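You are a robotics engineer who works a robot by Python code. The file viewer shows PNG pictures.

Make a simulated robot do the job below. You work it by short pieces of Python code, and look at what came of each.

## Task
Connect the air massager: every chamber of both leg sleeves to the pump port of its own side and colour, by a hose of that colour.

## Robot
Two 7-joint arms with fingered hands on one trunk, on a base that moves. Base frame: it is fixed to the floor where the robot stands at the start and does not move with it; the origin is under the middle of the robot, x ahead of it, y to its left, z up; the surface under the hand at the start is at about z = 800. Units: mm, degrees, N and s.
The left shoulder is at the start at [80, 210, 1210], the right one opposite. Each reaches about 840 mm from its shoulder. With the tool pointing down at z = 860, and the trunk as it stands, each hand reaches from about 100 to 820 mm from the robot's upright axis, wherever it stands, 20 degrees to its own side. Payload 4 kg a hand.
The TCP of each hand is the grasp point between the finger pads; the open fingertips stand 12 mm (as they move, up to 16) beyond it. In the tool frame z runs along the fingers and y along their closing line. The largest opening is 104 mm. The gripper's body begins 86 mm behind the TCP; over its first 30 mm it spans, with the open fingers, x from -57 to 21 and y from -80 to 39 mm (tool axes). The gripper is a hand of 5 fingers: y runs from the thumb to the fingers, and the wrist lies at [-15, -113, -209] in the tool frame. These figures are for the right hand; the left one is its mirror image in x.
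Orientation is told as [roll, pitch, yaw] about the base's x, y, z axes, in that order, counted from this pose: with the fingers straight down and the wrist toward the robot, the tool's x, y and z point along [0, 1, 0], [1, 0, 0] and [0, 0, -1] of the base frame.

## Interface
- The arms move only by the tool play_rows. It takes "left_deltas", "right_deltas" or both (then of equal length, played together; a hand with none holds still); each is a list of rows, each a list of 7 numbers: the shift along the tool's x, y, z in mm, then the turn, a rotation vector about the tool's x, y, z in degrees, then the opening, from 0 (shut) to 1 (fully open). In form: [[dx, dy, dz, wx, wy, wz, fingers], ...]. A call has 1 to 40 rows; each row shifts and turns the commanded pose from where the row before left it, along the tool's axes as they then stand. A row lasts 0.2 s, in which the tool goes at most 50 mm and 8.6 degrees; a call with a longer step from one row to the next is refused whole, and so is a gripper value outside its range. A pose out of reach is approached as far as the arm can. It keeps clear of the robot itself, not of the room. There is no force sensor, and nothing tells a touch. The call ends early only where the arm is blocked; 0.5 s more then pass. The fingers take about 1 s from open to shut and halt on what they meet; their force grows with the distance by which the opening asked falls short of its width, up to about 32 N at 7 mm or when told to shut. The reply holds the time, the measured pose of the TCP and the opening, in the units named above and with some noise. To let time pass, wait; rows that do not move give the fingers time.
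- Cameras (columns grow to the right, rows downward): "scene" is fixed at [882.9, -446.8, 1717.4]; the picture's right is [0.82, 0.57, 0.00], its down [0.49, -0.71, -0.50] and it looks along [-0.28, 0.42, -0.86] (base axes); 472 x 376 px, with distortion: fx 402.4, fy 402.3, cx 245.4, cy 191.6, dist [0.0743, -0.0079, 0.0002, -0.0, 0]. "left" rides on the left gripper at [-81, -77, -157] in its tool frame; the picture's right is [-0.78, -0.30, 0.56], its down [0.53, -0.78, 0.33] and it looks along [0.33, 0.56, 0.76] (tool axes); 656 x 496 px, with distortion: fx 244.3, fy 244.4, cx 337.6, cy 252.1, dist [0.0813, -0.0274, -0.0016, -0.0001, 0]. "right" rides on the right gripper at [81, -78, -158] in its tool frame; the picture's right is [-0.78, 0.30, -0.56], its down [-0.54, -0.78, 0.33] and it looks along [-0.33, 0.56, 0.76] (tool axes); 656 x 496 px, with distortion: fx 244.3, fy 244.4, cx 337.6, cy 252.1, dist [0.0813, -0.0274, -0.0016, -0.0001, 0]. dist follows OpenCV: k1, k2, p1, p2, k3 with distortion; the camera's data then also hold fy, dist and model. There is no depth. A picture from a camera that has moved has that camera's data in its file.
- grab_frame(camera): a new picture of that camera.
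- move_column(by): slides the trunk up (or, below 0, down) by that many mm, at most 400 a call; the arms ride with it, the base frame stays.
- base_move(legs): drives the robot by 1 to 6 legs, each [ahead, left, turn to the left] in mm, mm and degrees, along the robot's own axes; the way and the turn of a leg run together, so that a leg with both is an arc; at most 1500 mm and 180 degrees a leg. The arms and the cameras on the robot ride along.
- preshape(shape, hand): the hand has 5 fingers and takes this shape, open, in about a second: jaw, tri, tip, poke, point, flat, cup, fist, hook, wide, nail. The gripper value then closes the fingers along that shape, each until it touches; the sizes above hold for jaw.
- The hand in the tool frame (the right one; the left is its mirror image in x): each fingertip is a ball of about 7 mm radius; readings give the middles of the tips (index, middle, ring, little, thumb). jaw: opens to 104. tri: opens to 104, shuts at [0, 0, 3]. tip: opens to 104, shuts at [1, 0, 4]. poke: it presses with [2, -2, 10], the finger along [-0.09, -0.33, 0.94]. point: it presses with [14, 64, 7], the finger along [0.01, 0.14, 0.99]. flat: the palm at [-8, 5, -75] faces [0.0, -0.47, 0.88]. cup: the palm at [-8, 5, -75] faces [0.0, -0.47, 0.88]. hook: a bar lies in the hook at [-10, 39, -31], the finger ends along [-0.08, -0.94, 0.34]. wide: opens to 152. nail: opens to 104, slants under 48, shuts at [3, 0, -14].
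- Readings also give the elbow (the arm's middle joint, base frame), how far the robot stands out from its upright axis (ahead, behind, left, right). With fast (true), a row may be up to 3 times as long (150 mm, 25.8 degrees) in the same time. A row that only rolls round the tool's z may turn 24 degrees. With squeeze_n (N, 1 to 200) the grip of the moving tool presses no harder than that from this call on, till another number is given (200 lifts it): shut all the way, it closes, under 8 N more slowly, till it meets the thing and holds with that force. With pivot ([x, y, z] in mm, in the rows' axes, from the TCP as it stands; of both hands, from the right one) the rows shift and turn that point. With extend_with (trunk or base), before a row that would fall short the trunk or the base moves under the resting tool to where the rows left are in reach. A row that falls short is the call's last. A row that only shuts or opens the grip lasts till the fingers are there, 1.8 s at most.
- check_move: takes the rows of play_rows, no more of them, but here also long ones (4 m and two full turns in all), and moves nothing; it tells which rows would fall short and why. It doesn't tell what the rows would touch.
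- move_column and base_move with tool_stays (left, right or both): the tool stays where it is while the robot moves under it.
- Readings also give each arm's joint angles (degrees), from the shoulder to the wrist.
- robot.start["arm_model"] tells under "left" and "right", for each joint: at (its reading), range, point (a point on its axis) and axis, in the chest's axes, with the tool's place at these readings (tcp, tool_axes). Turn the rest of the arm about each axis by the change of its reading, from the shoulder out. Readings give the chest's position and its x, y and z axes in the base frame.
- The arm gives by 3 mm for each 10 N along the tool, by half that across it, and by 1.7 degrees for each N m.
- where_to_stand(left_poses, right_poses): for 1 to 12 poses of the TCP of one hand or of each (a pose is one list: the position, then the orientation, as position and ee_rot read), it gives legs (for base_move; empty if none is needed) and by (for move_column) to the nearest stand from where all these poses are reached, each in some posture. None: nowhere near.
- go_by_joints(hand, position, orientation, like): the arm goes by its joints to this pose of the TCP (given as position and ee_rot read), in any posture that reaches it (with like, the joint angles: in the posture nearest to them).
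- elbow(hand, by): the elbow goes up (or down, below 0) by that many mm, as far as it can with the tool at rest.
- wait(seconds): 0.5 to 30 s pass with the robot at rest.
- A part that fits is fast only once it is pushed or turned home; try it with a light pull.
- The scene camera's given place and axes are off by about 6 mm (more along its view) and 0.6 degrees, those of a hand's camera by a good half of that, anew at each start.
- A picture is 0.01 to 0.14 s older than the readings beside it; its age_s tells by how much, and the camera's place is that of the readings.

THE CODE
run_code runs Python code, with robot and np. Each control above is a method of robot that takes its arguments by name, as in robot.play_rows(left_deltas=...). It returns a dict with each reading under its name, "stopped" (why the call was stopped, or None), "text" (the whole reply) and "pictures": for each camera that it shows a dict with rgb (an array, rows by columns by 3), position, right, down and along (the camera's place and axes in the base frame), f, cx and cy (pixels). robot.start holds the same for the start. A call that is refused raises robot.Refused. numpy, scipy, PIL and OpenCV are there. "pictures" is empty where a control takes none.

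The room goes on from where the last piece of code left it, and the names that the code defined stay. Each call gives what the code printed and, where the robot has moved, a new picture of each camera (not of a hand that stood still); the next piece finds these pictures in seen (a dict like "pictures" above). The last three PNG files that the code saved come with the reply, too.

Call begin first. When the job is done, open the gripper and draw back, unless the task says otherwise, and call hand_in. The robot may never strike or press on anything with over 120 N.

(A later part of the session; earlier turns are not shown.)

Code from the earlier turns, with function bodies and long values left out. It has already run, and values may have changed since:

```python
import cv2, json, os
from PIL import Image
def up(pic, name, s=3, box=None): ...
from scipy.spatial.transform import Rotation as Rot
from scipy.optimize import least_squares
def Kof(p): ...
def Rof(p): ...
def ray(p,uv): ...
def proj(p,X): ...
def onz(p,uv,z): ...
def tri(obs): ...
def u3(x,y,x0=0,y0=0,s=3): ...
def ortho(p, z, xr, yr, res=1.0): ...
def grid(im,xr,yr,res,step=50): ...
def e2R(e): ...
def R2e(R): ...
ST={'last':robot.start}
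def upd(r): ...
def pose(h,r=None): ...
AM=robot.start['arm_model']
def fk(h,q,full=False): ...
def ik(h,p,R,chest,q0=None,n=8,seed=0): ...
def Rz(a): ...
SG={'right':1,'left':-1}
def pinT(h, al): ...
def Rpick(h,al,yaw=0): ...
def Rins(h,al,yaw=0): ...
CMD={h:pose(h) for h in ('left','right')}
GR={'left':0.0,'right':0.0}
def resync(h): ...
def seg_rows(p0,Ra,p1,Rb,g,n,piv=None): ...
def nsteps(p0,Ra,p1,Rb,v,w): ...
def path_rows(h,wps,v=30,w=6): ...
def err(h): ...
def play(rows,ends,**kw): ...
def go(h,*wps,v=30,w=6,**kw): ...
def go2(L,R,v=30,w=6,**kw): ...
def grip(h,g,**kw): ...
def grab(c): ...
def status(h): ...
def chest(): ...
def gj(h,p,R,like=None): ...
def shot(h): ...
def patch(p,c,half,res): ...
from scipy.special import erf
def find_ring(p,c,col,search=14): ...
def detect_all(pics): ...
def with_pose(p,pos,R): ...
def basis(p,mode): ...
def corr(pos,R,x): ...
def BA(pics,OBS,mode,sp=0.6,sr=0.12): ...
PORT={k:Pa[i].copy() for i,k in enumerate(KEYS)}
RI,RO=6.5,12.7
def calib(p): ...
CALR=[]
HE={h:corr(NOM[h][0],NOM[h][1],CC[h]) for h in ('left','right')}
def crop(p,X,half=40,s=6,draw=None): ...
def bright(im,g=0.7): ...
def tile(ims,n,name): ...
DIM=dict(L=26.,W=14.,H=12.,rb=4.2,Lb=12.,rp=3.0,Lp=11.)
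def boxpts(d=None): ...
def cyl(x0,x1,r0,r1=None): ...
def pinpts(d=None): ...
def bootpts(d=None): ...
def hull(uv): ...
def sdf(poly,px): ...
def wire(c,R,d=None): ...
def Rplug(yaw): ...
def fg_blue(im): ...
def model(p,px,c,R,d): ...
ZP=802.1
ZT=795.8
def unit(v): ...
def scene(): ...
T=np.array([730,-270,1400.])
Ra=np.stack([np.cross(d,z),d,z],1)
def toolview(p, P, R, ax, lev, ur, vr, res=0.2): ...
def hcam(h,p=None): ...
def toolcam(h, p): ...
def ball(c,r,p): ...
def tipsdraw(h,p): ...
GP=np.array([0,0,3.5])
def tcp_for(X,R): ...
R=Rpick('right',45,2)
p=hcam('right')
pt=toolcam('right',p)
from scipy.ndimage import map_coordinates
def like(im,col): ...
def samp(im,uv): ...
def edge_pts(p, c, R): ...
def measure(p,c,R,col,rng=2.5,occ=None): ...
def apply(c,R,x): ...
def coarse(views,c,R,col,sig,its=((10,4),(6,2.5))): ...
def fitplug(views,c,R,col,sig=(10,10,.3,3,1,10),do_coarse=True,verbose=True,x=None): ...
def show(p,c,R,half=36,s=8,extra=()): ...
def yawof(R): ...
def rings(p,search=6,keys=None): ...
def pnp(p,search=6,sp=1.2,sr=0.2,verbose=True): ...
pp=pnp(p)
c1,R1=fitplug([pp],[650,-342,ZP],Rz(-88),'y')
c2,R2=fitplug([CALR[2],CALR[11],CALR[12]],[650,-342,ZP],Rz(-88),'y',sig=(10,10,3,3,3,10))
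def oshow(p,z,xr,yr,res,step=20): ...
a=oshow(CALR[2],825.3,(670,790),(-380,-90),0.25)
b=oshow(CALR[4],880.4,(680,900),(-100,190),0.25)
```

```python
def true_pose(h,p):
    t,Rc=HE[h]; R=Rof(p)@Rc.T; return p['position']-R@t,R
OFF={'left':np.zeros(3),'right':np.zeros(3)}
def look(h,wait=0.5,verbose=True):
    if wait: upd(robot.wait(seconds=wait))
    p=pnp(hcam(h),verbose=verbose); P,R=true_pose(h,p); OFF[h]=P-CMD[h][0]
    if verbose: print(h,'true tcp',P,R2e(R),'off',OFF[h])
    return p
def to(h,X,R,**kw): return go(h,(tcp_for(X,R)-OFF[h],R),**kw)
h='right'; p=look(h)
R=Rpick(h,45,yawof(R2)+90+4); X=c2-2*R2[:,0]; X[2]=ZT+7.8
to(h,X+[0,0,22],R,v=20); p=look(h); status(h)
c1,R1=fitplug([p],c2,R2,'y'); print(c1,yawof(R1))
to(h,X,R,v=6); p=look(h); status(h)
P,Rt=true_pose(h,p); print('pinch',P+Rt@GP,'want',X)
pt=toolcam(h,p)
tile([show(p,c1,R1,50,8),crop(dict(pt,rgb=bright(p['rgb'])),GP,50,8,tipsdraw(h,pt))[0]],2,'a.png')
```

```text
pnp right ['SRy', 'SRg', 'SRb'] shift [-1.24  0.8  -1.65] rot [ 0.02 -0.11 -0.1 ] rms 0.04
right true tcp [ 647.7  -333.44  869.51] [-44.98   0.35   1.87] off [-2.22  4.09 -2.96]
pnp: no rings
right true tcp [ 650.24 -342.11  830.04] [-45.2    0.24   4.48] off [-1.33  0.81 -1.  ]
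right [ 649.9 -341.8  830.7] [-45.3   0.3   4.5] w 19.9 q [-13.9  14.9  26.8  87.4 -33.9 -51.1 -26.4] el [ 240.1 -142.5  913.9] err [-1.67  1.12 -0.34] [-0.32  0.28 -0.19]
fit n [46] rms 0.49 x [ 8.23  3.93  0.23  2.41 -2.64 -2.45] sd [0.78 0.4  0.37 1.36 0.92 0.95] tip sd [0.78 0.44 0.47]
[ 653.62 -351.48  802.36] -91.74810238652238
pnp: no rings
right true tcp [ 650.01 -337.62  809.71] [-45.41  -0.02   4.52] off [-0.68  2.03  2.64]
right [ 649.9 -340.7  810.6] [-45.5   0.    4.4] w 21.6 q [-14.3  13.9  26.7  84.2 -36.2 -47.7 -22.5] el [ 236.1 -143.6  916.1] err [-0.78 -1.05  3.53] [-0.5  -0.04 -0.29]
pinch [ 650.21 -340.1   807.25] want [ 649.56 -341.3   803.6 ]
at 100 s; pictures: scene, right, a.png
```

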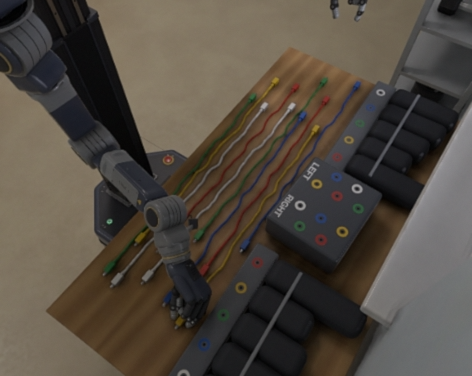

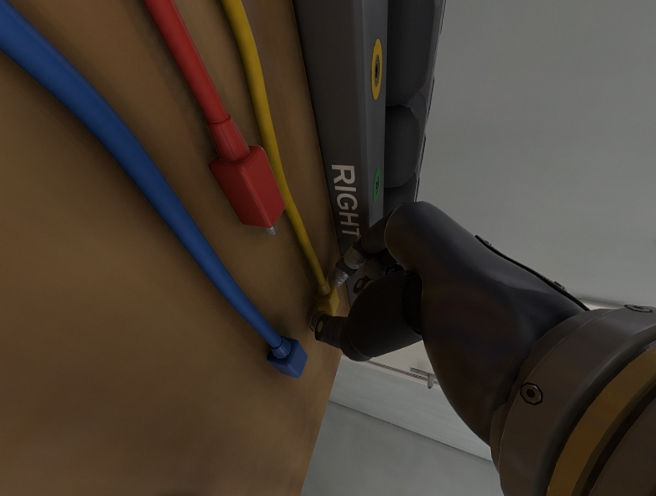

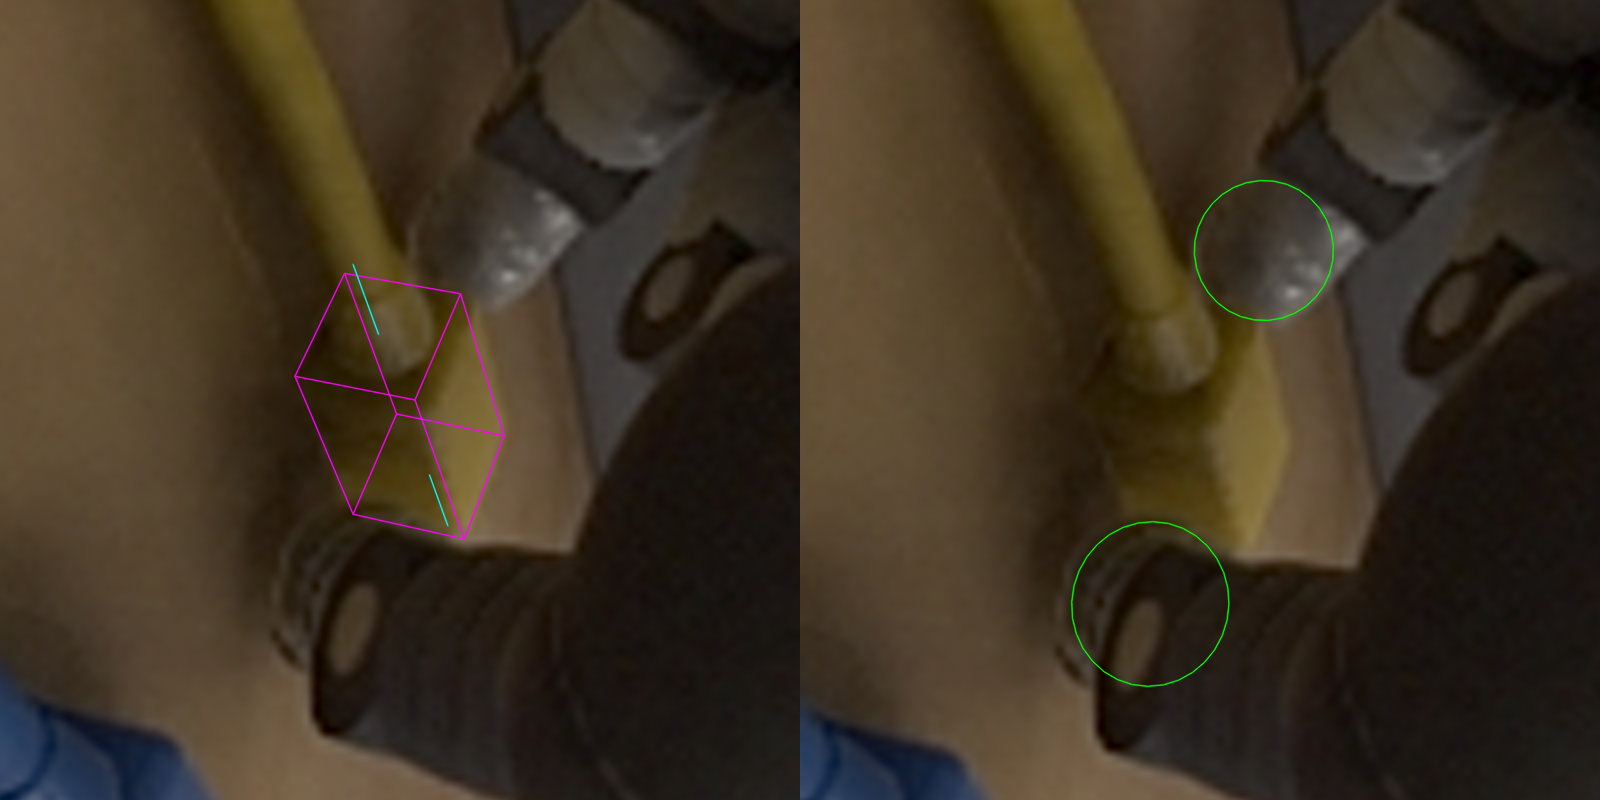

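```python
def look(h,wait=0.5,verbose=True):
    if wait: upd(robot.wait(seconds=wait))
    p0=hcam(h); p=pnp(p0,verbose=verbose); P,R=true_pose(h,p)
    p['pnp']=p is not p0
    if p['pnp']: OFF[h]=P-CMD[h][0]
    if verbose: print(h,'true tcp',P,R2e(R),'off',P-CMD[h][0])
    return p
def rel(h,d,**kw): return go(h,(CMD[h][0]+np.array(d,float),),**kw)
rel(h,[0,0,2],v=2)
for i in range(4):
    upd(robot.wait(seconds=0.5)); p=hcam(h); print(pose(h)[0],ST['last']['right_ee_rot'],true_pose(h,p)[0],R2e(true_pose(h,p)[1]),ST['last']['right_width'],ST['last']['chest position'])
pt=toolcam(h,p); Rt=pose(h)[1]
ct,Rpt=fitplug([pt],GP+2*pinT(h,45),Rt.T@R2,'y',sig=(3,3,3,1,1,1),do_coarse=False); print(ct, Rt@(ct-GP), ST['last']['right_fingertips'])
tile([show(pt,ct,Rpt,40,10,tipsdraw(h,pt))],1,'a.png')
```

```text
[ 650.1 -340.5  810.8] [-45.4, 0.2, 4.5] [ 650.8  -338.07  810.8 ] [-45.41   0.14   4.5 ] 23.6 [107.2, 43.6, 1209.5]
[ 650.  -340.6  810.9] [-45.4, 0.2, 4.5] [ 650.68 -338.08  810.91] [-45.43   0.18   4.5 ] 23.6 [107.1, 43.6, 1209.5]
[ 650.  -340.6  810.9] [-45.4, 0.2, 4.5] [ 650.69 -338.07  810.87] [-45.43   0.19   4.51] 23.6 [107.1, 43.6, 1209.5]
[ 650.  -340.6  810.9] [-45.4, 0.2, 4.5] [ 650.67 -338.07  810.95] [-45.42   0.2    4.51] 23.6 [107.1, 43.6, 1209.5]
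fit n [27] rms 0.49 x [ 0.73 -1.56 -1.8   1.74  0.76  0.5 ] sd [1.44 0.75 0.52 1.51 0.73 0.95] tip sd [1.44 0.63 0.52]
[-0.63 -1.65  6.61] [-1.44 -2.78 -1.73] [[0.5, 19.0, 4.4], [-9.3, -3.2, -45.1], [-24.6, -7.2, -54.6], [-36.9, -8.1, -61.6], [0.3, -20.5, 3.5]]
at 103 s; pictures: scene, a.png
```

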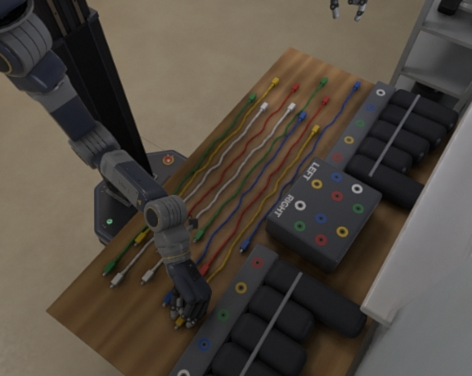

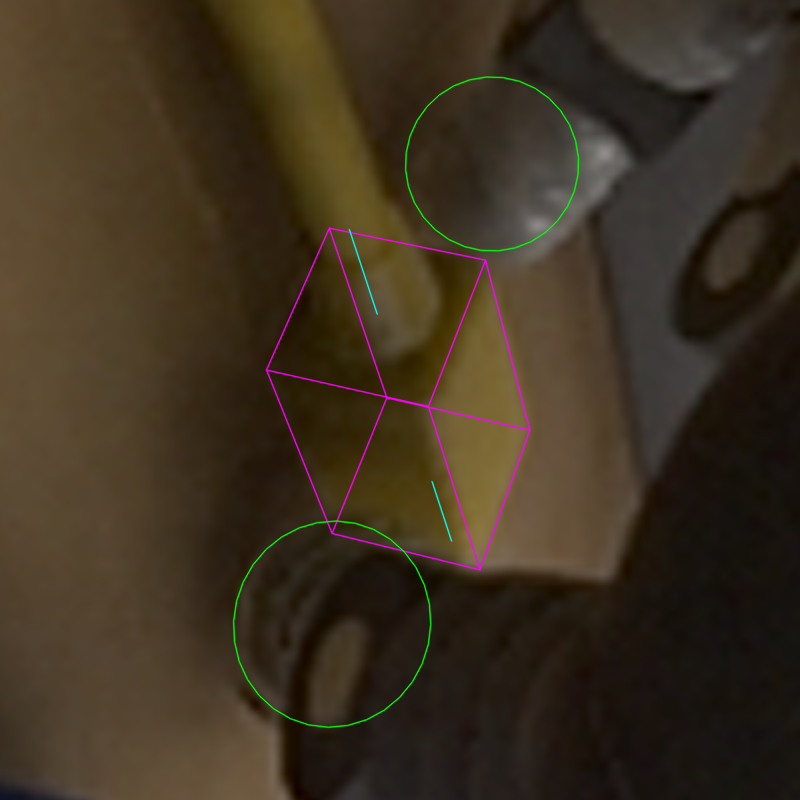

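```python
rel(h,[-1,0,1],v=2); status(h)
grip(h,0,squeeze_n=8); status(h); print(ST['last']['right_fingertips'])
p1=hcam(h)
grip(h,0,squeeze_n=200); upd(robot.wait(seconds=0.5)); status(h); print(ST['last']['right_fingertips'])
p2=hcam(h)
rel(h,[0,0,40],v=8); status(h); print(ST['last']['right_fingertips'])
p3=look(h)
ims=[]
for p in (p1,p2,p3):
    pt=toolcam(h,p); ims.append(crop(dict(pt,rgb=bright(p['rgb'])),GP,40,8,tipsdraw(h,pt))[0])
tile(ims,3,'a.png')
```

```text
right [ 649.2 -338.8  810.7] [-45.4   0.2   4.6] w 20.4 q [-14.3  13.9  26.6  84.5 -35.8 -48.1 -23. ] el [ 236.1 -143.6  916.1] err [-0.48  0.85  0.63] [-0.41  0.17 -0.09]
right [ 650.8 -338.7  811.9] [-45.3   0.2   4.6] w 4.7 q [-14.3  13.9  26.6  84.5 -35.7 -48.1 -22.9] el [ 236.1 -143.6  916.1] err [1.12 0.95 1.83] [-0.32  0.18 -0.09]
[[0.0, 13.3, 4.7], [-8.7, -3.2, -46.8], [-24.6, -7.2, -54.6], [-36.9, -8.1, -61.6], [0.4, -13.3, 4.3]]
right [ 649.6 -340.   810.8] [-45.3   0.2   4.5] w 6.8 q [-14.3  13.8  26.6  84.5 -35.8 -48.1 -22.9] el [ 235.1 -145.   914.5] err [-0.08 -0.35  0.73] [-0.32  0.18 -0.19]
[[0.5, 11.9, 4.2], [-9.2, -2.9, -57.4], [-25.6, -7.0, -63.7], [-35.8, -6.7, -69.9], [-0.1, -10.4, 1.6]]
right [ 648.  -339.4  850.6] [-45.2   0.3   4.6] w 7.4 q [-13.7  15.7  26.1  90.4 -32.9 -54.6 -28.4] el [ 244.1 -143.7  916.8] err [-1.68  0.25  0.53] [-0.22  0.28 -0.09]
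[[6.6, 11.1, 5.0], [-8.8, -1.7, -58.8], [-25.0, -3.7, -65.9], [-36.1, -5.5, -70.9], [-1.9, -10.8, 2.0]]
pnp right ['SRy', 'SRg'] shift [-1.32  1.23 -2.36] rot [ 0.05 -0.09 -0.14] rms 0.02
right true tcp [ 647.67 -336.77  846.68] [-45.18   0.41   4.67] off [-2.01  2.88 -3.39]
at 108 s; pictures: scene, right, a.png
```

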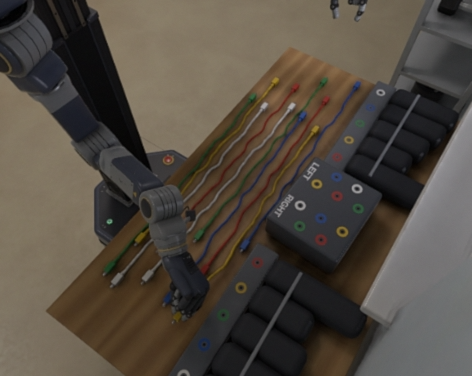

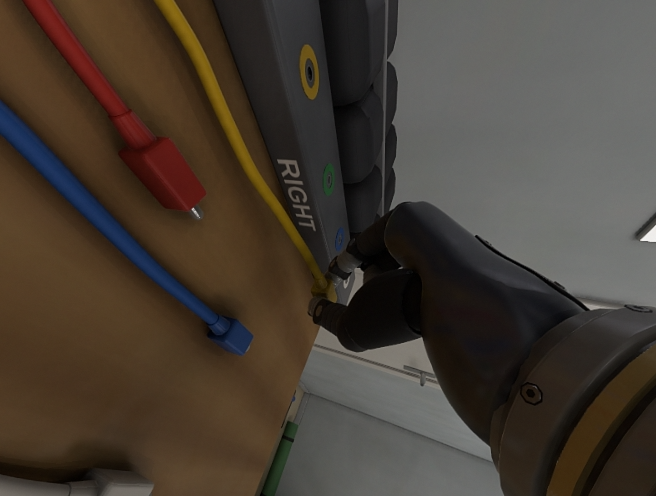

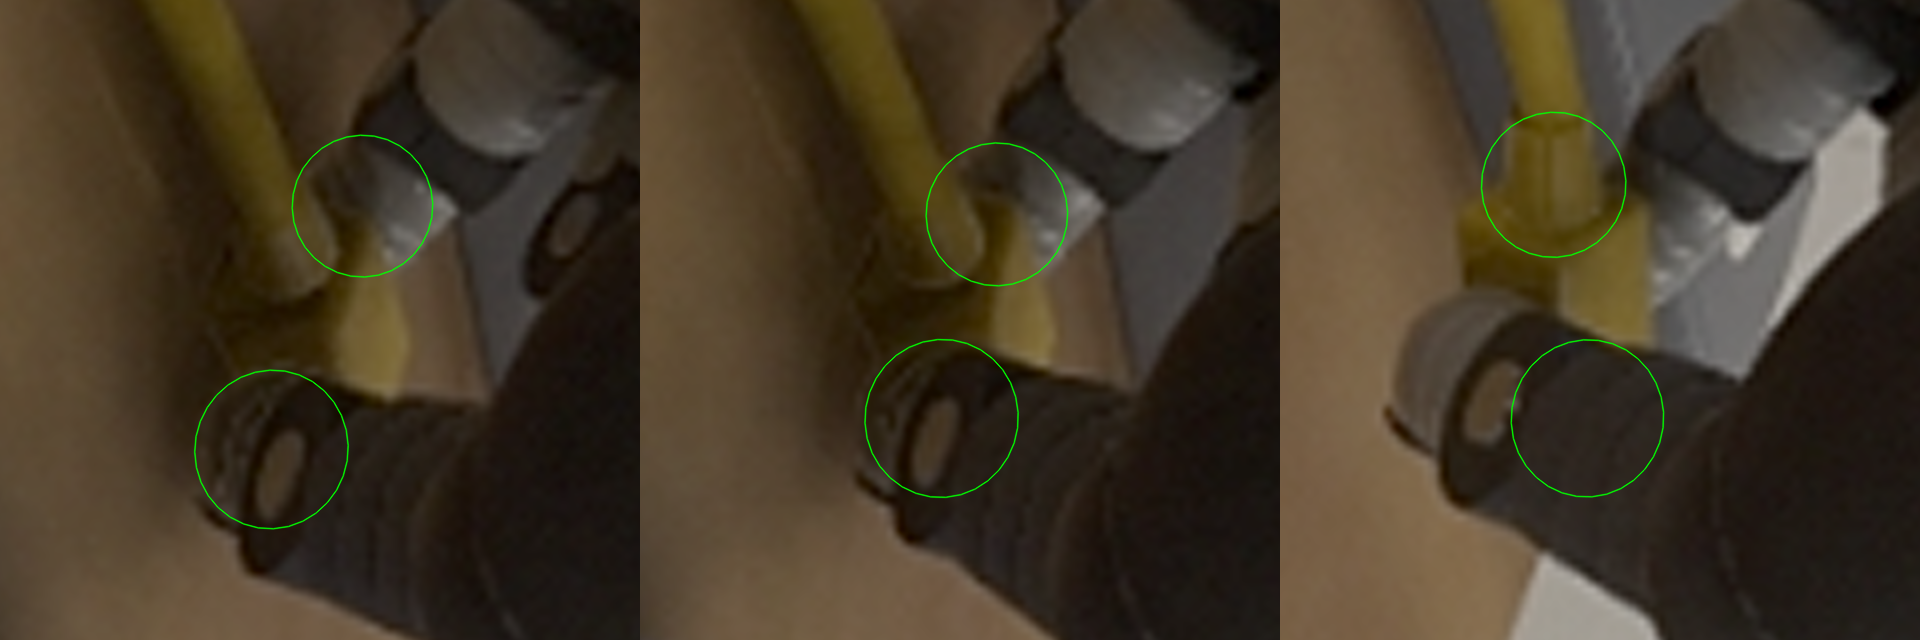

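```python
def Rin(h,al):  # plug axes in the tool frame: x = pin, y = pinch line
    a=pinT(h,al); y=np.array([0,1.,0]); return np.stack([a,y,np.cross(a,y)],1)
def alpha(h,Rp): return np.degrees(np.arctan2(-SG[h]*Rp[0,0],Rp[2,0])), np.degrees(np.arcsin(Rp[1,0]))
pt=toolcam(h,p3)
ct,Rpt=fitplug([pt],GP+2*pinT(h,60),Rin(h,60),'y',sig=(3,1.5,3,5,15,5)); print(ct,alpha(h,Rpt))
a=show(pt,ct,Rpt,40,8)
rel(h,[0,60,70],v=15); status(h); print(ST['last']['right_fingertips'])
go('left',([600,100,1000],Rins('left',45,30)),([600,-20,960],Rins('left',45,5))); status('left')
pl=look('left'); p4=look(h)
pt=toolcam(h,p4)
ct,Rpt=fitplug([pt],GP+2*pinT(h,60),Rin(h,60),'y',sig=(3,1.5,3,5,15,5)); print(ct,alpha(h,Rpt))
P,Rt=true_pose(h,p4)
tile([a,show(pt,ct,Rpt,40,8),show(pl,P+Rt@ct,Rt@Rpt,40,8)],3,'a.png')
```

```text
fit n [25] rms 0.66 x [ -8.6    4.6   -3.81 -17.17  13.59  11.57] sd [2.88 1.66 2.1  2.62 1.11 1.41] tip sd [2.88 1.82 1.96]
[7.63 4.6  3.5 ] (np.float64(44.746405402949115), np.float64(9.249546796485792))
right [ 649.6 -280.7  920.8] [-45.2   0.2   4.6] w 10.0 q [-22.3  21.4  24.5  98.3 -38.9 -69.6 -27.7] el [ 268.4 -125.9  923.6] err [-0.08 -1.05  0.73] [-0.22  0.18 -0.09]
[[2.1, 10.7, 3.6], [-8.8, -1.7, -58.8], [-25.3, -3.8, -64.1], [-36.1, -5.5, -70.9], [1.6, -11.8, 3.2]]
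left [600.3 -21.2 960.4] [-45.    0.3   5.2] w 40.8 q [ 28.2  34.5 -68.7 105.7  21.3 -61.   74.7] el [322.3 345.8 958.3] err [ 0.3 -1.2  0.4] [-0.03  0.3   0.2 ]
pnp left ['PLw', 'PLg', 'PLr', 'PLb', 'PRy', 'PRr', 'PRb', 'PRg', 'SLr', 'SLy', 'SRr', 'SRy', 'SRg', 'SRb'] shift [-0.38  1.31  0.35] rot [-0.11 -0.02 -0.  ] rms 0.04
left true tcp [599.56 -19.04 959.05] [-44.95   0.15   4.73] off [-0.44  0.96 -0.95]
pnp right ['SRr', 'SRy', 'SRg', 'SRw'] shift [-0.84 -0.26 -2.74] rot [ 0.06 -0.17 -0.12] rms 0.03
right true tcp [ 648.8  -277.46  916.8 ] [-45.06   0.45   4.6 ] off [-0.88  2.19 -3.27]
fit n [43] rms 0.4 x [-2.96  3.47 -5.97 -5.21 30.67 20.63] sd [1.65 0.83 1.2  1.06 0.66 0.66] tip sd [1.65 0.76 1.1 ]
[3.81 3.47 8.19] (np.float64(27.255099447241257), np.float64(18.15734250900542))
at 116 s; pictures: scene, right, left, a.png
```

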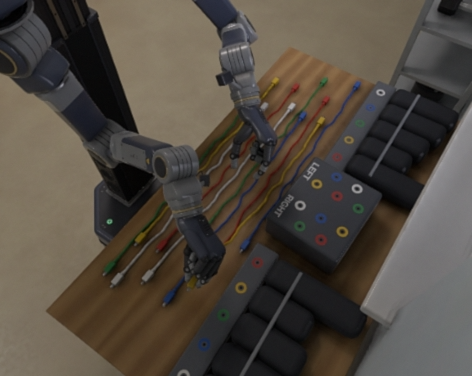

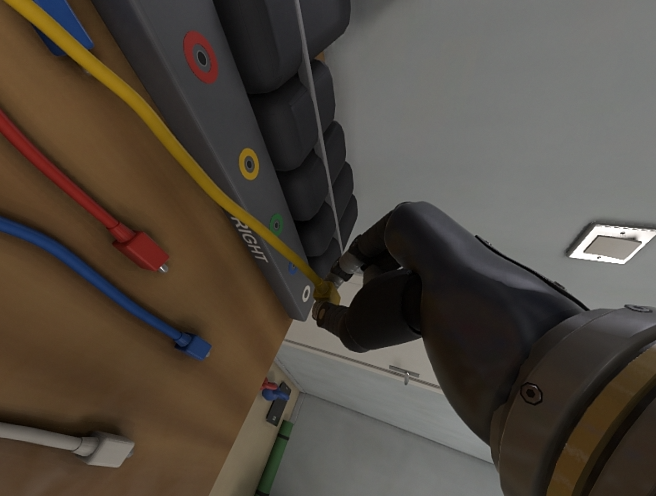

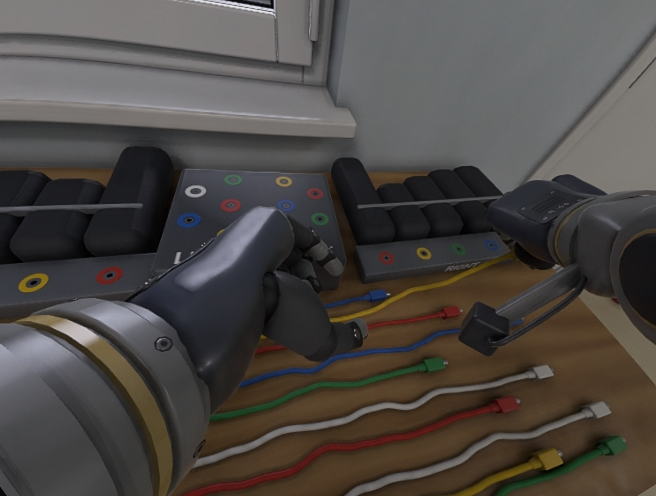

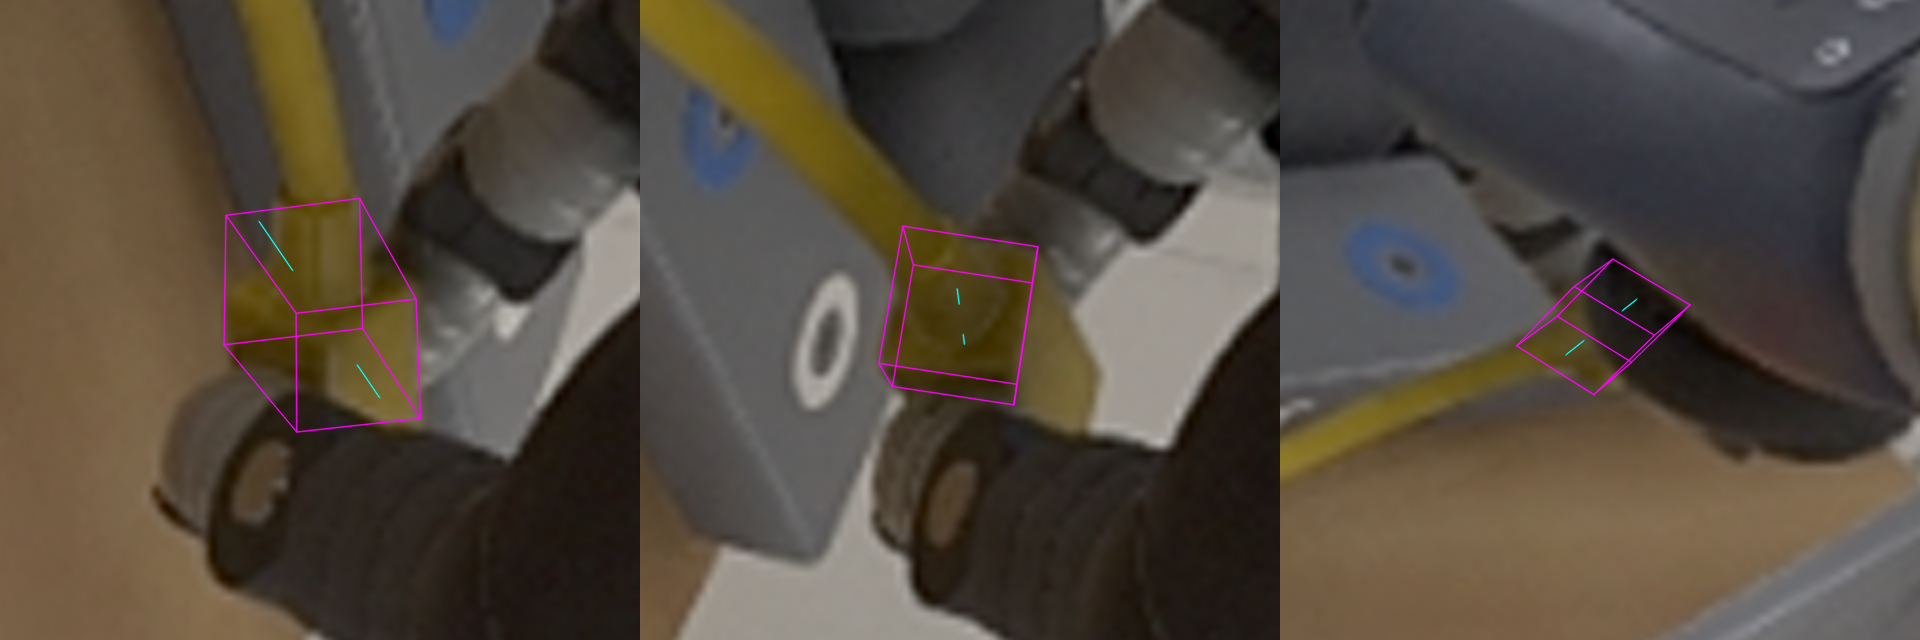

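```python
def tcrop(h,p,half=30,s=8,draw=None):
    pt=toolcam(h,p); return crop(dict(pt,rgb=bright(p['rgb'])),GP,half,s,draw)[0]
ims=[]
for i in range(4):
    upd(robot.wait(seconds=0.5)); p=hcam(h); f=ST['last']['right_fingertips']; print(f[0],f[4],ST['last']['right_width']); ims.append(tcrop(h,p))
grip(h,0,squeeze_n=14)
for i in range(4):
    upd(robot.wait(seconds=0.5)); p=hcam(h); f=ST['last']['right_fingertips']; print(f[0],f[4],ST['last']['right_width']); ims.append(tcrop(h,p))
tile(ims,4,'a.png')
```

```text
[2.1, 10.7, 3.6] [1.6, -11.8, 3.2] 10.0
[1.0, 10.6, 4.0] [1.6, -11.8, 3.2] 9.7
[1.0, 10.6, 4.0] [1.0, -11.7, 3.6] 9.7
[1.0, 10.6, 4.0] [1.0, -11.7, 3.6] 9.7
[0.9, 11.9, 4.0] [0.1, -11.7, 3.6] 9.7
[0.9, 11.9, 4.0] [0.1, -11.7, 3.6] 9.7
[0.9, 11.9, 4.0] [0.1, -11.7, 3.6] 9.7
[0.9, 11.9, 4.0] [0.1, -11.7, 3.6] 9.7
at 122 s; pictures: scene, a.png
```

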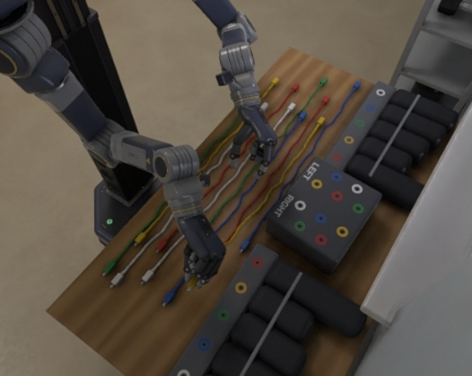

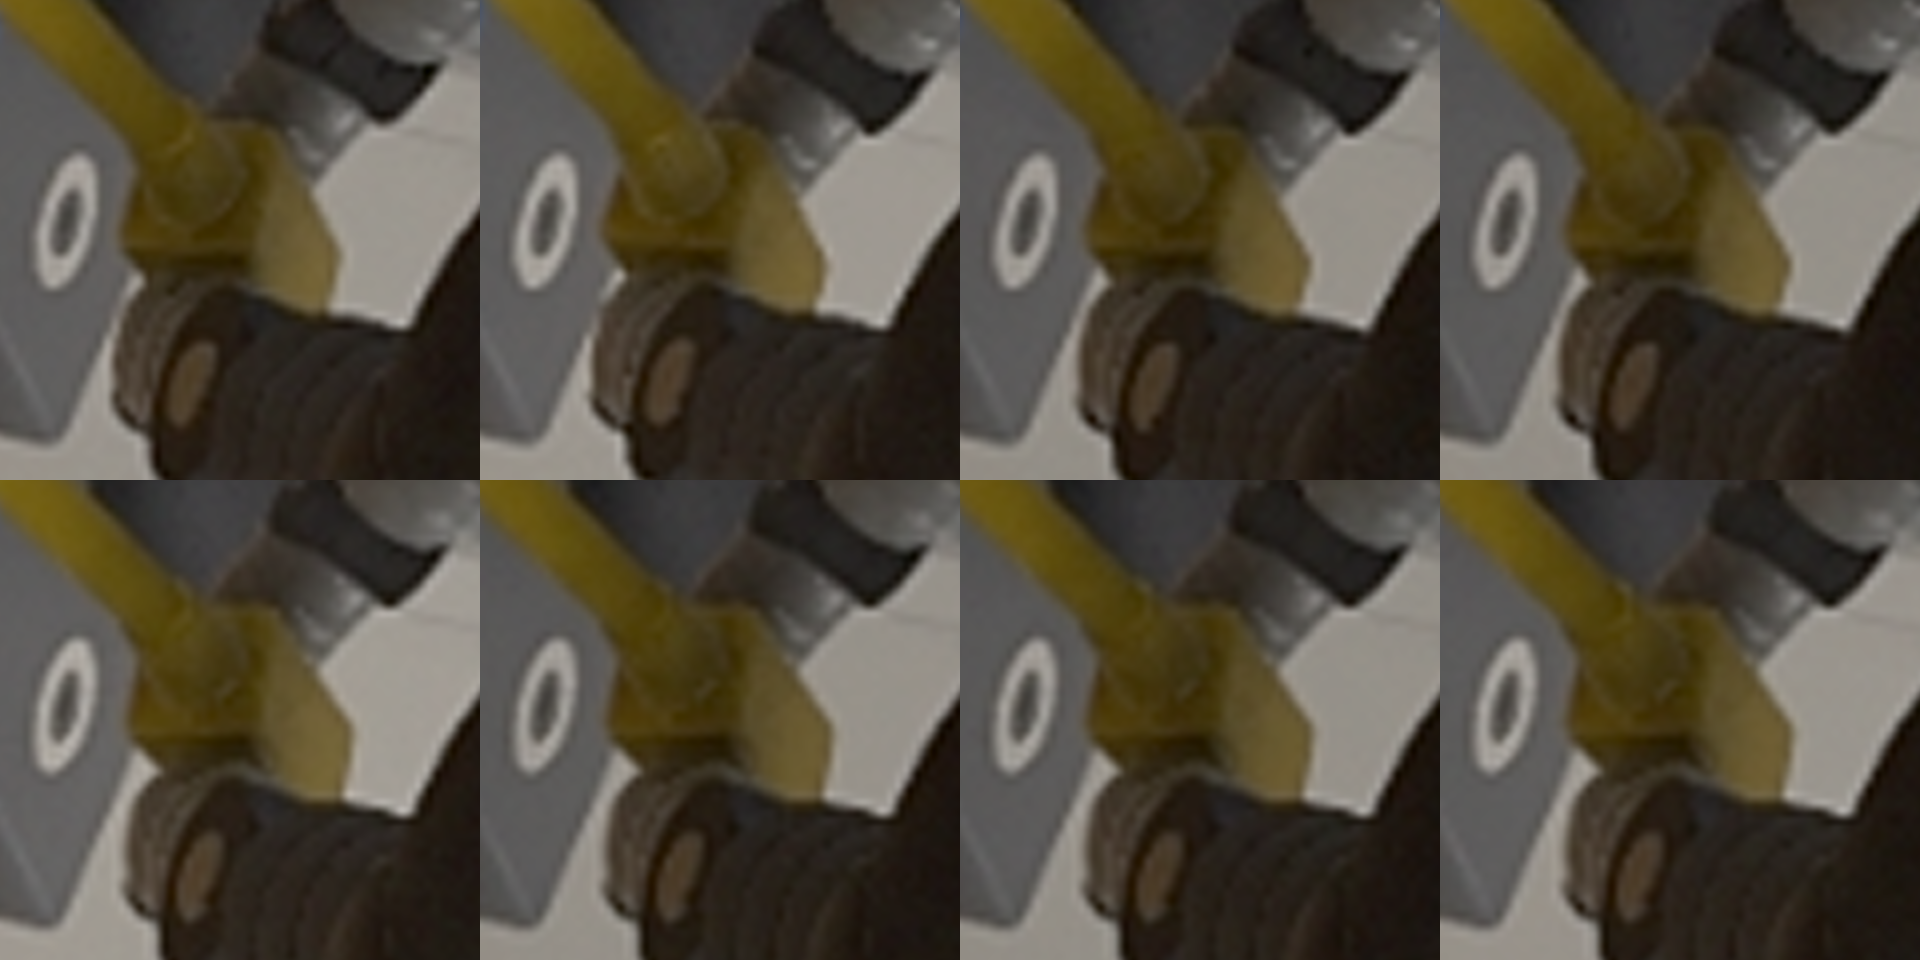

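```python
grip(h,0,squeeze_n=200); upd(robot.wait(seconds=1.0))
def sph(c,r,p): return proj(p,ball(np.array(c,float),r,p))
def thumb_polys(h,pt,mg=0.8):
    s=SG[h]; t=np.array([0,-12.0,3.0]); j=np.array([0,-22.,-16.]); m=np.array([3.*s,-31,-50.])
    return [hull(np.r_[sph(t,7.6+mg,pt),sph(j,9.5+mg,pt)]),hull(np.r_[sph(j,9.5+mg,pt),sph(m,11+mg,pt)])]
def occmask(p,px):
    if 'occ' not in p: return np.zeros(len(px),bool)
    return np.min([sdf(q,px) for q in p['occ']],0)<0
def coarse(views,c,R,col,sig,its=((8,2.5),(4,1.5)),x=None,ret=False):
    x=np.zeros(6) if x is None else x; sig=np.array(sig,float)
    for band,bl in its:
        cc,RR=apply(c,R,x); data=[]
        for p in views:
            u=proj(p,cc).round().astype(int); H,W=p['rgb'].shape[:2]
            g=np.mgrid[max(0,u[1]-45):min(H,u[1]+45),max(0,u[0]-45):min(W,u[0]+45)].reshape(2,-1).T; px=g[:,::-1].astype(float)
            if len(px)==0: continue
            k=(sdf(hull(proj(p,np.r_[boxpts(),bootpts(dict(DIM,Lb=6))]@RR.T+cc)),px)<band)&~occmask(p,px)
            v=cv2.GaussianBlur(like(p['rgb'],col),(0,0),bl/2.)
            data.append((p,px[k],v[g[k,0],g[k,1]]))
        def f(x):
            cc,RR=apply(c,R,x)
            return np.concatenate([(.5-.5*erf(model(p,px,cc,RR,dict(DIM,Lb=35,rb=3.6))/bl)-v) for p,px,v in data]+[x/sig])
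        o=least_squares(f,x,x_scale=sig,max_nfev=25); x=o.x
    return x
_measure=measure
def measure(p,c,R,col,rng=2.5,occ=None):
    return _measure(p,c,R,col,rng,(lambda uv: occmask(p,uv[None])[0]) if 'occ' in p else None)
def tcam(h,p):
    pt=toolcam(h,p); pt['occ']=thumb_polys(h,pt); return pt
def show(p,c,R,half=36,s=8,extra=(),pts=True):
    im,(x0,y0)=crop(dict(p,rgb=bright(p['rgb'])),c,half,s,wire(c,R)+list(extra))
    f=lambda uv:(uv-[x0,y0]+.5)*s-.5
    for q in p.get('occ',[]): cv2.polylines(im,[np.round(f(q)).astype(np.int32)],True,(0,160,0),1)
    if pts:
        for q,m in ST.get('fit',[]):
            if q is p:
                for u in m[1]: cv2.circle(im,tuple(int(round(a)) for a in f(u)),2,(255,255,255),-1)
    return im
p=hcam(h); pt=tcam(h,p)
c0=GP+2*pinT(h,60); x=coarse([pt],c0,Rin(h,60),'y',(3,1.5,3,5,15,5)); print(x)
ST['fit']=[]; a=show(pt,*apply(c0,Rin(h,60),x),30,10)
ct,Rpt=fitplug([pt],c0,Rin(h,60),'y',sig=(3,1.5,3,5,15,5),x=x); print(ct,alpha(h,Rpt))
lk=dict(pt,rgb=np.repeat((255*like(pt['rgb'],'y')).astype(np.uint8)[...,None],3,2))
tile([a,show(pt,ct,Rpt,30,10),crop(lk,ct,30,10)[0]],3,'a.png')
```

```text
[ 0.91  0.92 -4.11 -9.22 13.97  4.36]
fit n [18] rms 0.22 x [-0.22  1.05 -2.27 -6.09  7.98  4.44] sd [1.18 0.88 1.3  2.1  4.68 2.86] tip sd [1.18 1.81 2.92]
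[-0.41  1.05  6.35] (np.float64(51.78465984979443), np.float64(3.9953959259822893))
at 124 s; pictures: scene, a.png
```

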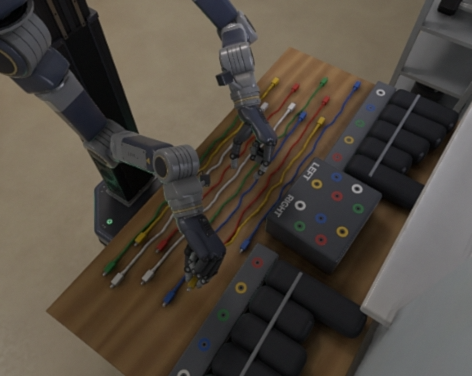

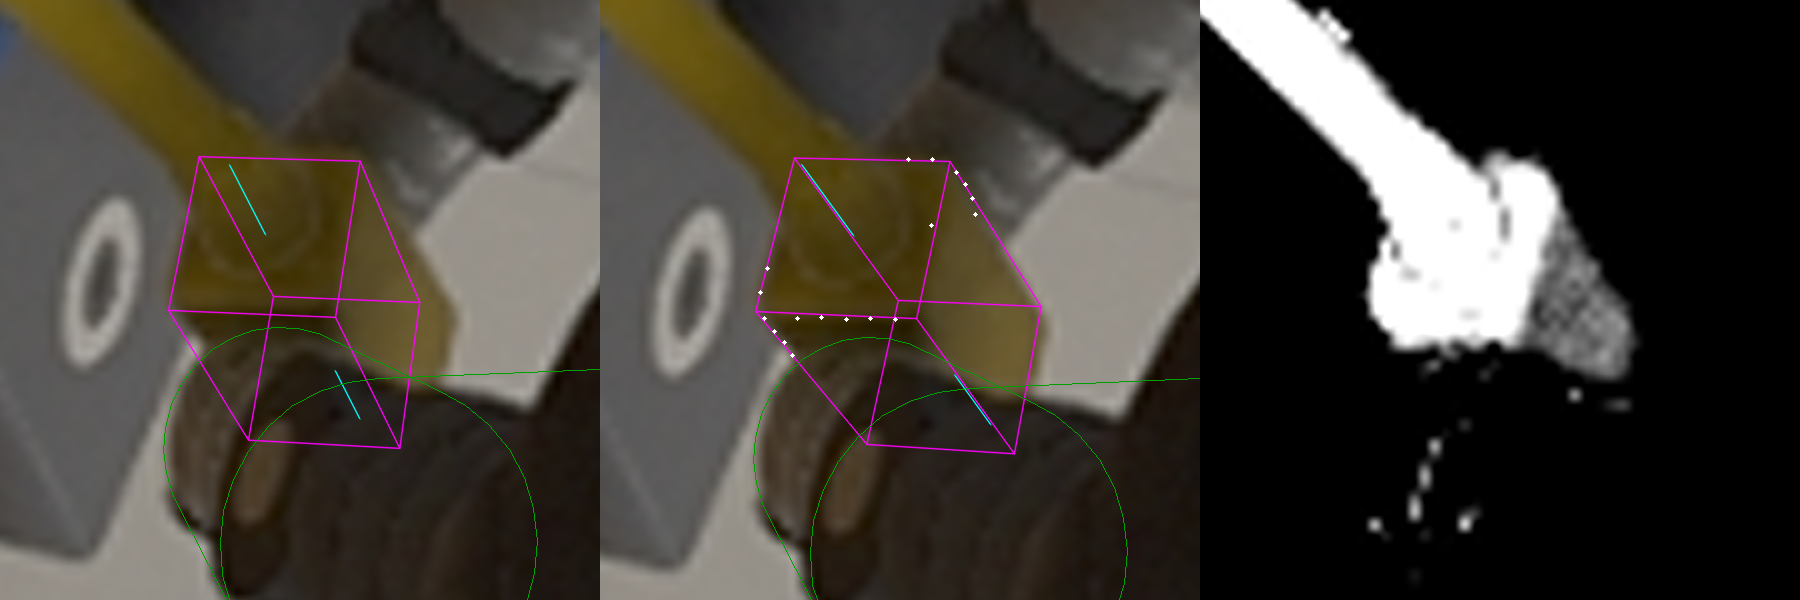

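```python
_like=like
def like(im,col):
    if col=='Y':
        im=np.asarray(im,float); s=im.sum(-1)+12; r,g,b=im[...,0],im[...,1],im[...,2]
        return np.clip(np.minimum(((g-b)/s-0.10)/0.08,((g-b)-1.0*(r-g))/s/0.04),0,1)
    return _like(im,col)
go('left',([600,100,1000],Rins('left',45,10)))
R=Rins(h,52,-45)
go(h,([660,-260,960],e2R([0,0,-15])),(tcp_for(PORT['SRy']+[0,0,70],R),R),v=15,w=5); status(h); f=ST['last']['right_fingertips']; print(f[0],f[4])
p=look(h); pt=tcam(h,p)
ct,Rpt=fitplug([pt],GP+2*pinT(h,55),Rin(h,55),'Y',sig=(3,1.,3,5,15,5)); print(ct,alpha(h,Rpt))
tile([show(pt,ct,Rpt,30,10)],1,'a.png')
```

```text
right [ 720.3 -218.1  897.9] [ 51.7   0.  -45.2] w 8.1 q [-33.4  27.6  67.3  90.8  14.9 -54.5  17.2] el [286.4 -79.8 941. ] err [0.4  1.65 0.46] [-0.21  0.21 -0.2 ]
[2.2, 11.9, 4.4] [0.9, -11.4, 2.6]
pnp right ['PRy', 'PRg', 'SRr', 'SRw'] shift [ 0.24 -1.13 -1.14] rot [0.02 0.   0.08] rms 0.04
right true tcp [ 719.18 -220.08  896.23] [ 51.53   0.05 -45.21] off [-0.72 -0.33 -1.21]
fit n [34] rms 0.33 x [-2.56 -1.02  0.12 -2.55 -1.64  3.44] sd [1.2  0.63 0.67 1.74 0.93 0.88] tip sd [1.2  0.77 0.65]
[ 0.38 -1.02  3.08] (np.float64(56.56418440887059), np.float64(3.4729665960764353))
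at 132 s; pictures: scene, right, left, a.png
```

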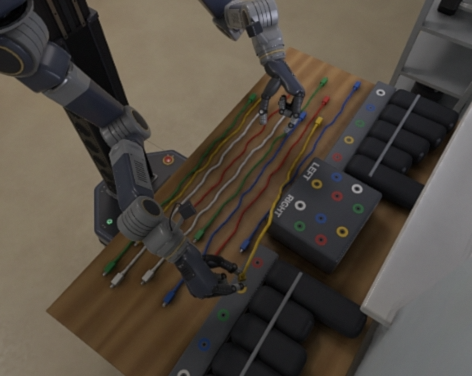

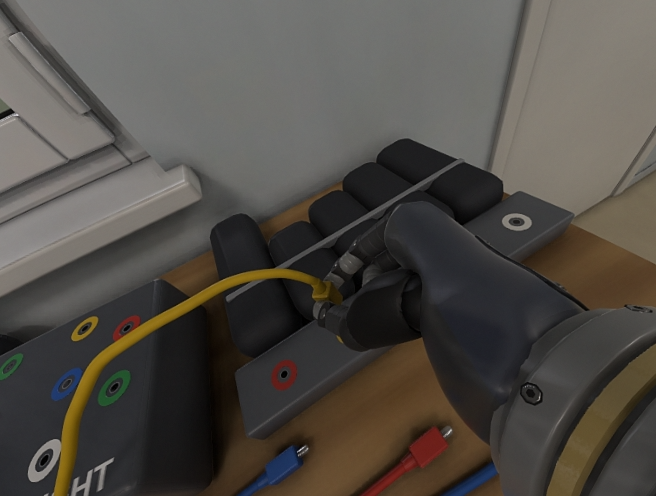

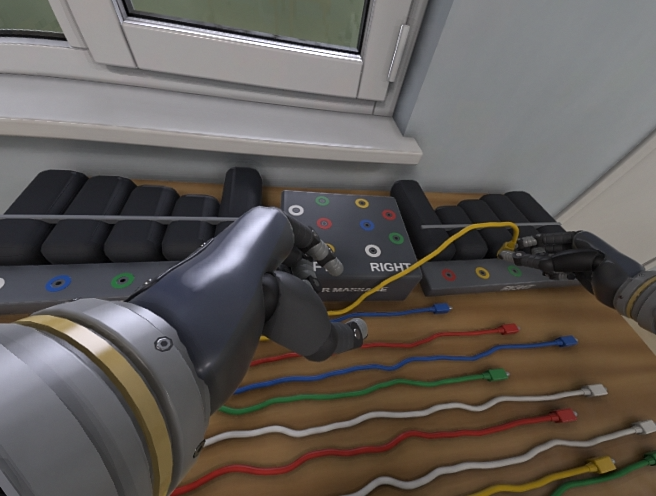

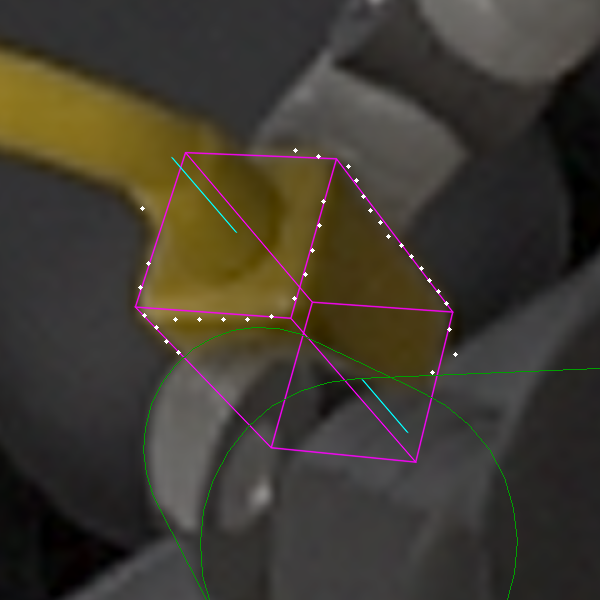

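```python
from scipy.optimize import minimize
def handpts(h):
    s=SG[h]
    A=np.array([[0,20,4,12],[0,-20,4,12],[-45,25,-45,18],[-15,30,-35,18],[10,35,-80,15],[-48,25,-80,15],[0,-32,-55,15],[-15,-20,-95,35],[-15,-70,-145,38],[-15,-113,-209,52],[-15,-150,-255,52],[83,-82,-168,25],[35,-70,-140,14]],float)
    A[:,0]*=s; return A
def hpw(h,P,R):
    A=handpts(h); return A[:,:3]@R.T+P,A[:,3]
def armpts(h,q):
    ps=fk(h,q,True)[2]+chest(); el,wr,sh=ps[3],ps[5],ps[1]
    return np.array([el+(wr-el)*t for t in np.linspace(0,1,5)]+[sh+(el-sh)*.6]),np.full(6,55.)
def gap(a,b): return (np.linalg.norm(a[0][:,None]-b[0][None],axis=2)-a[1][:,None]-b[1][None]).min()
def cat(*a): return np.vstack([x[0] for x in a]),np.concatenate([x[1] for x in a])
def other(h): return 'left' if h=='right' else 'right'
def qnow(h): return np.array(ST['last'][h+'_joint angles'],float)
def plan_obs(h,T,az,el=33,dist=210,zmin=935,hold=None,verbose=True):
    # h watches the point T from about that direction; searched in joint space
    o=other(h); T=np.array(T,float); want=T+dist*np.array([np.cos(np.radians(el))*np.cos(np.radians(az)),np.cos(np.radians(el))*np.sin(np.radians(az)),np.sin(np.radians(el))])
    ob=cat(hpw(o,*(hold or CMD[o])),armpts(o,qnow(o))); lo,hi=np.array(AM[h]['range']).T; q0=np.clip(qnow(h),lo+12,hi-12); t,Rc=HE[h]
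    def f(q):
        P,R=fk(h,q); P=P+chest(); cp=P+R@t; d=(R@Rc).T@(T-cp); ax=np.degrees(np.arctan2(d[0],d[2]))*-SG[h]; ay=np.degrees(np.arctan2(d[1],np.hypot(d[0],d[2])))
        hp=hpw(h,P,R); ap=armpts(h,q); al=cat(hp,ap)
        zl=np.where(hp[0][:,0]>640,zmin,zmin-50)
        G=(np.linalg.norm(al[0][:,None]-ob[0][None],axis=2)-al[1][:,None]-ob[1][None]).min(1)
        return np.r_[(cp-want)/20,max(0,20-ax)/1.5,max(0,ax-42)/1.5,max(0,abs(ay)-30)/1.5,(ax-30)/30,ay/30,
            np.clip(zl-(hp[0][:,2]-hp[1]),0,None)/4,np.clip(870-(ap[0][:,2]-55),0,None)*(ap[0][:,0]>330)/8,np.clip(hp[0][:,0]+hp[1]-900,0,None)/4,np.clip(55-G,0,None)/4,(q-q0)/70]
    r=least_squares(f,q0,bounds=(lo+11,hi-11),x_scale=20,max_nfev=80); q=r.x; P,R=fk(h,q); P=P+chest(); cp=P+R@t; v=cp-T
    if verbose: print('obs',h,P,R2e(R),'q',q.round(),'cost %.1f dist %.0f az %.0f el %.0f gap %.0f'%(r.cost,np.linalg.norm(v),np.degrees(np.arctan2(v[1],v[0])),np.degrees(np.arcsin(v[2]/np.linalg.norm(v))),gap(cat(hpw(h,P,R),armpts(h,q)),ob)),'low',(hpw(h,P,R)[0][:,2]-handpts(h)[:,3]).min())
    return P,R
for az in (100,120,140):
    Po,Ro=plan_obs('left',PORT['SRy']+[0,0,15],az,35,240)
```

```text
obs left [612.19  59.71 898.63] [-34.65   7.72   7.74] q [ 38.  34. -70. 100.  29. -67.  63.] cost 51.3 dist 420 az 120 el 36 gap 233 low 880.683660484231
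obs left [610.14  26.46 898.6 ] [-29.     2.55   2.14] q [ 30.  37. -71.  99.  24. -67.  63.] cost 31.5 dist 394 az 127 el 38 gap 187 low 882.2110477009658
obs left [609.44 -34.88 899.03] [-28.98  -5.5   -5.87] q [ 22.  37. -71.  95.  18. -58.  62.] cost 22.7 dist 371 az 136 el 39 gap 133 low 881.6311298503889
at 132 s; pictures: none, as the robot has not moved
```

```python
def sg(x): return 1/(1+np.exp(-np.clip(x,-50,50)))
def floorz(X):
    x,y=X[:,0],X[:,1]
    return 880+ (60+60*sg((y+130)/25)*sg((210-y)/25))*sg((x-660)/25)
def plan_obs(h,T,az,el=33,dist=280,dz=0,hold=None,verbose=True):
    o=other(h); T=np.array(T,float); want=T+dist*np.array([np.cos(np.radians(el))*np.cos(np.radians(az)),np.cos(np.radians(el))*np.sin(np.radians(az)),np.sin(np.radians(el))])
    ob=cat(hpw(o,*(hold or CMD[o])),armpts(o,qnow(o))); lo,hi=np.array(AM[h]['range']).T; q0=np.clip(qnow(h),lo+12,hi-12); t,Rc=HE[h]
    def f(q):
        P,R=fk(h,q); P=P+chest(); cp=P+R@t; d=(R@Rc).T@(T-cp); ax=np.degrees(np.arctan2(d[0],d[2]))*-SG[h]; ay=np.degrees(np.arctan2(d[1],d[2]))
        hp=hpw(h,P,R); ap=armpts(h,q); al=cat(hp,ap)
        G=(np.linalg.norm(al[0][:,None]-ob[0][None],axis=2)-al[1][:,None]-ob[1][None]).min(1)
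        return np.r_[(cp-want)/20,max(0,18-ax)/1.5,max(0,ax-42)/1.5,max(0,abs(ay)-35)/1.5,(ax-30)/30,ay/40,
            np.clip(floorz(hp[0])+dz-(hp[0][:,2]-hp[1]),0,None)/5,np.clip(870-(ap[0][:,2]-55),0,None)*sg((ap[0][:,0]-330)/20)/8,np.clip(hp[0][:,0]+hp[1]-900,0,None)/4,np.clip(55-G,0,None)/4,(q-q0)/90]
    r=least_squares(f,q0,bounds=(lo+11,hi-11),x_scale=20,max_nfev=100); q=r.x; P,R=fk(h,q); P=P+chest(); cp=P+R@t; v=cp-T
    if verbose: print('obs',h,P,R2e(R),'q',q.round(),'cost %.1f dist %.0f az %.0f el %.0f gap %.0f'%(r.cost,np.linalg.norm(v),np.degrees(np.arctan2(v[1],v[0])),np.degrees(np.arcsin(v[2]/np.linalg.norm(v))),gap(cat(hpw(h,P,R),armpts(h,q)),ob)),'low',round((hpw(h,P,R)[0][:,2]-handpts(h)[:,3]).min()))
    return P,R
for az in (110,140,125):
    Po,Ro=plan_obs('left',PORT['SRy']+[0,0,15],az,35,270)
```

```text
obs left [ 551.49 -155.61  928.77] [ 73.92  80.79 160.65] q [ -2.  40. -45.  73.  70. -72. 134.] cost 1.2 dist 279 az 108 el 36 gap 55 low 881
obs left [ 739.63 -136.41  995.94] [ 49.29 -28.27 -80.1 ] q [  3.  64. -83.  69.  -8. -24.  32.] cost 0.7 dist 272 az 140 el 35 gap 55 low 972
obs left [ 507.42 -115.28  917.97] [-26.48  76.46  45.16] q [  6.  39. -53.  83.  63. -80. 120.] cost 5.7 dist 310 az 116 el 40 gap 53 low 877
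at 132 s; pictures: none, as the robot has not moved
```

```python
Po,Ro=plan_obs('left',PORT['SRy']+[0,0,15],145,36,290)
go('left',([620,0,1030],Ro),(Po,Ro)); status('left')
rel(h,[0,0,-32],v=8)
def both(h,col,guess,loose=True):
    o=other(h); p=look(h); po=look(o,wait=0); P,Rt=true_pose(h,p); p['occ']=thumb_polys(h,toolcam(h,p))
    return p,po,P,Rt
p,po,P,Rt=both(h,'y',None); pt=tcam(h,p)
ct,Rpt=fitplug([pt],ct,Rpt,'Y',sig=(3,1.,3,5,15,5)); print(ct,alpha(h,Rpt))
cw,Rw=P+Rt@ct,Rt@Rpt; E=DIM['L']/2+DIM['Lp']
print('tip-port own',cw+E*Rw[:,0]-PORT['SRy'],Rw[:,0])
a=show(pt,ct,Rpt,30,12)
tile([a,show(po,cw,Rw,30,12,[((0,255,0),[PORT['SRy']])])],2,'a.png')
```

```text
obs left [ 722.05 -121.75  999.17] [ 43.09 -30.63 -70.3 ] q [  4.  61. -80.  76.  -8. -35.  33.] cost 0.6 dist 292 az 145 el 36 gap 55 low 974
left [ 720.6 -124.8 1002. ] [ 43.  -30.5 -70.1] w 40.8 q [  3.4  60.1 -77.9  76.9  -6.9 -36.   30.3] el [ 442.1  286.3 1055.8] err [-1.45 -3.05  2.83] [0.1  0.12 0.15]
pnp right ['PRy', 'PRb', 'PRg', 'SRr', 'SRw'] shift [ 0.71 -0.12 -1.1 ] rot [-0.07  0.05  0.06] rms 0.04
right true tcp [ 718.7  -221.07  863.95] [ 52.    -0.   -45.23] off [-1.19 -1.33 -1.49]
pnp left ['SRr', 'SRy'] shift [-2.92 -0.24 -1.36] rot [ 0.04  0.38 -0.17] rms 0.03
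left true tcp [ 717.91 -124.18  999.17] [ 42.69 -30.32 -70.06] off [-4.14 -2.43 -0.  ]
fit n [36] rms 0.23 x [-1.41 -0.46  0.41 -1.6  -7.    0.41] sd [1.07 0.51 0.6  1.55 0.83 0.73] tip sd [1.07 0.6  0.5 ]
[ 1.3  -1.55  1.96] (np.float64(63.55235252953573), np.float64(4.261722855598431))
tip-port own [-4.59 -4.9  16.4 ] [-0.09 -0.19 -0.98]
at 139 s; pictures: scene, right, left, a.png
```

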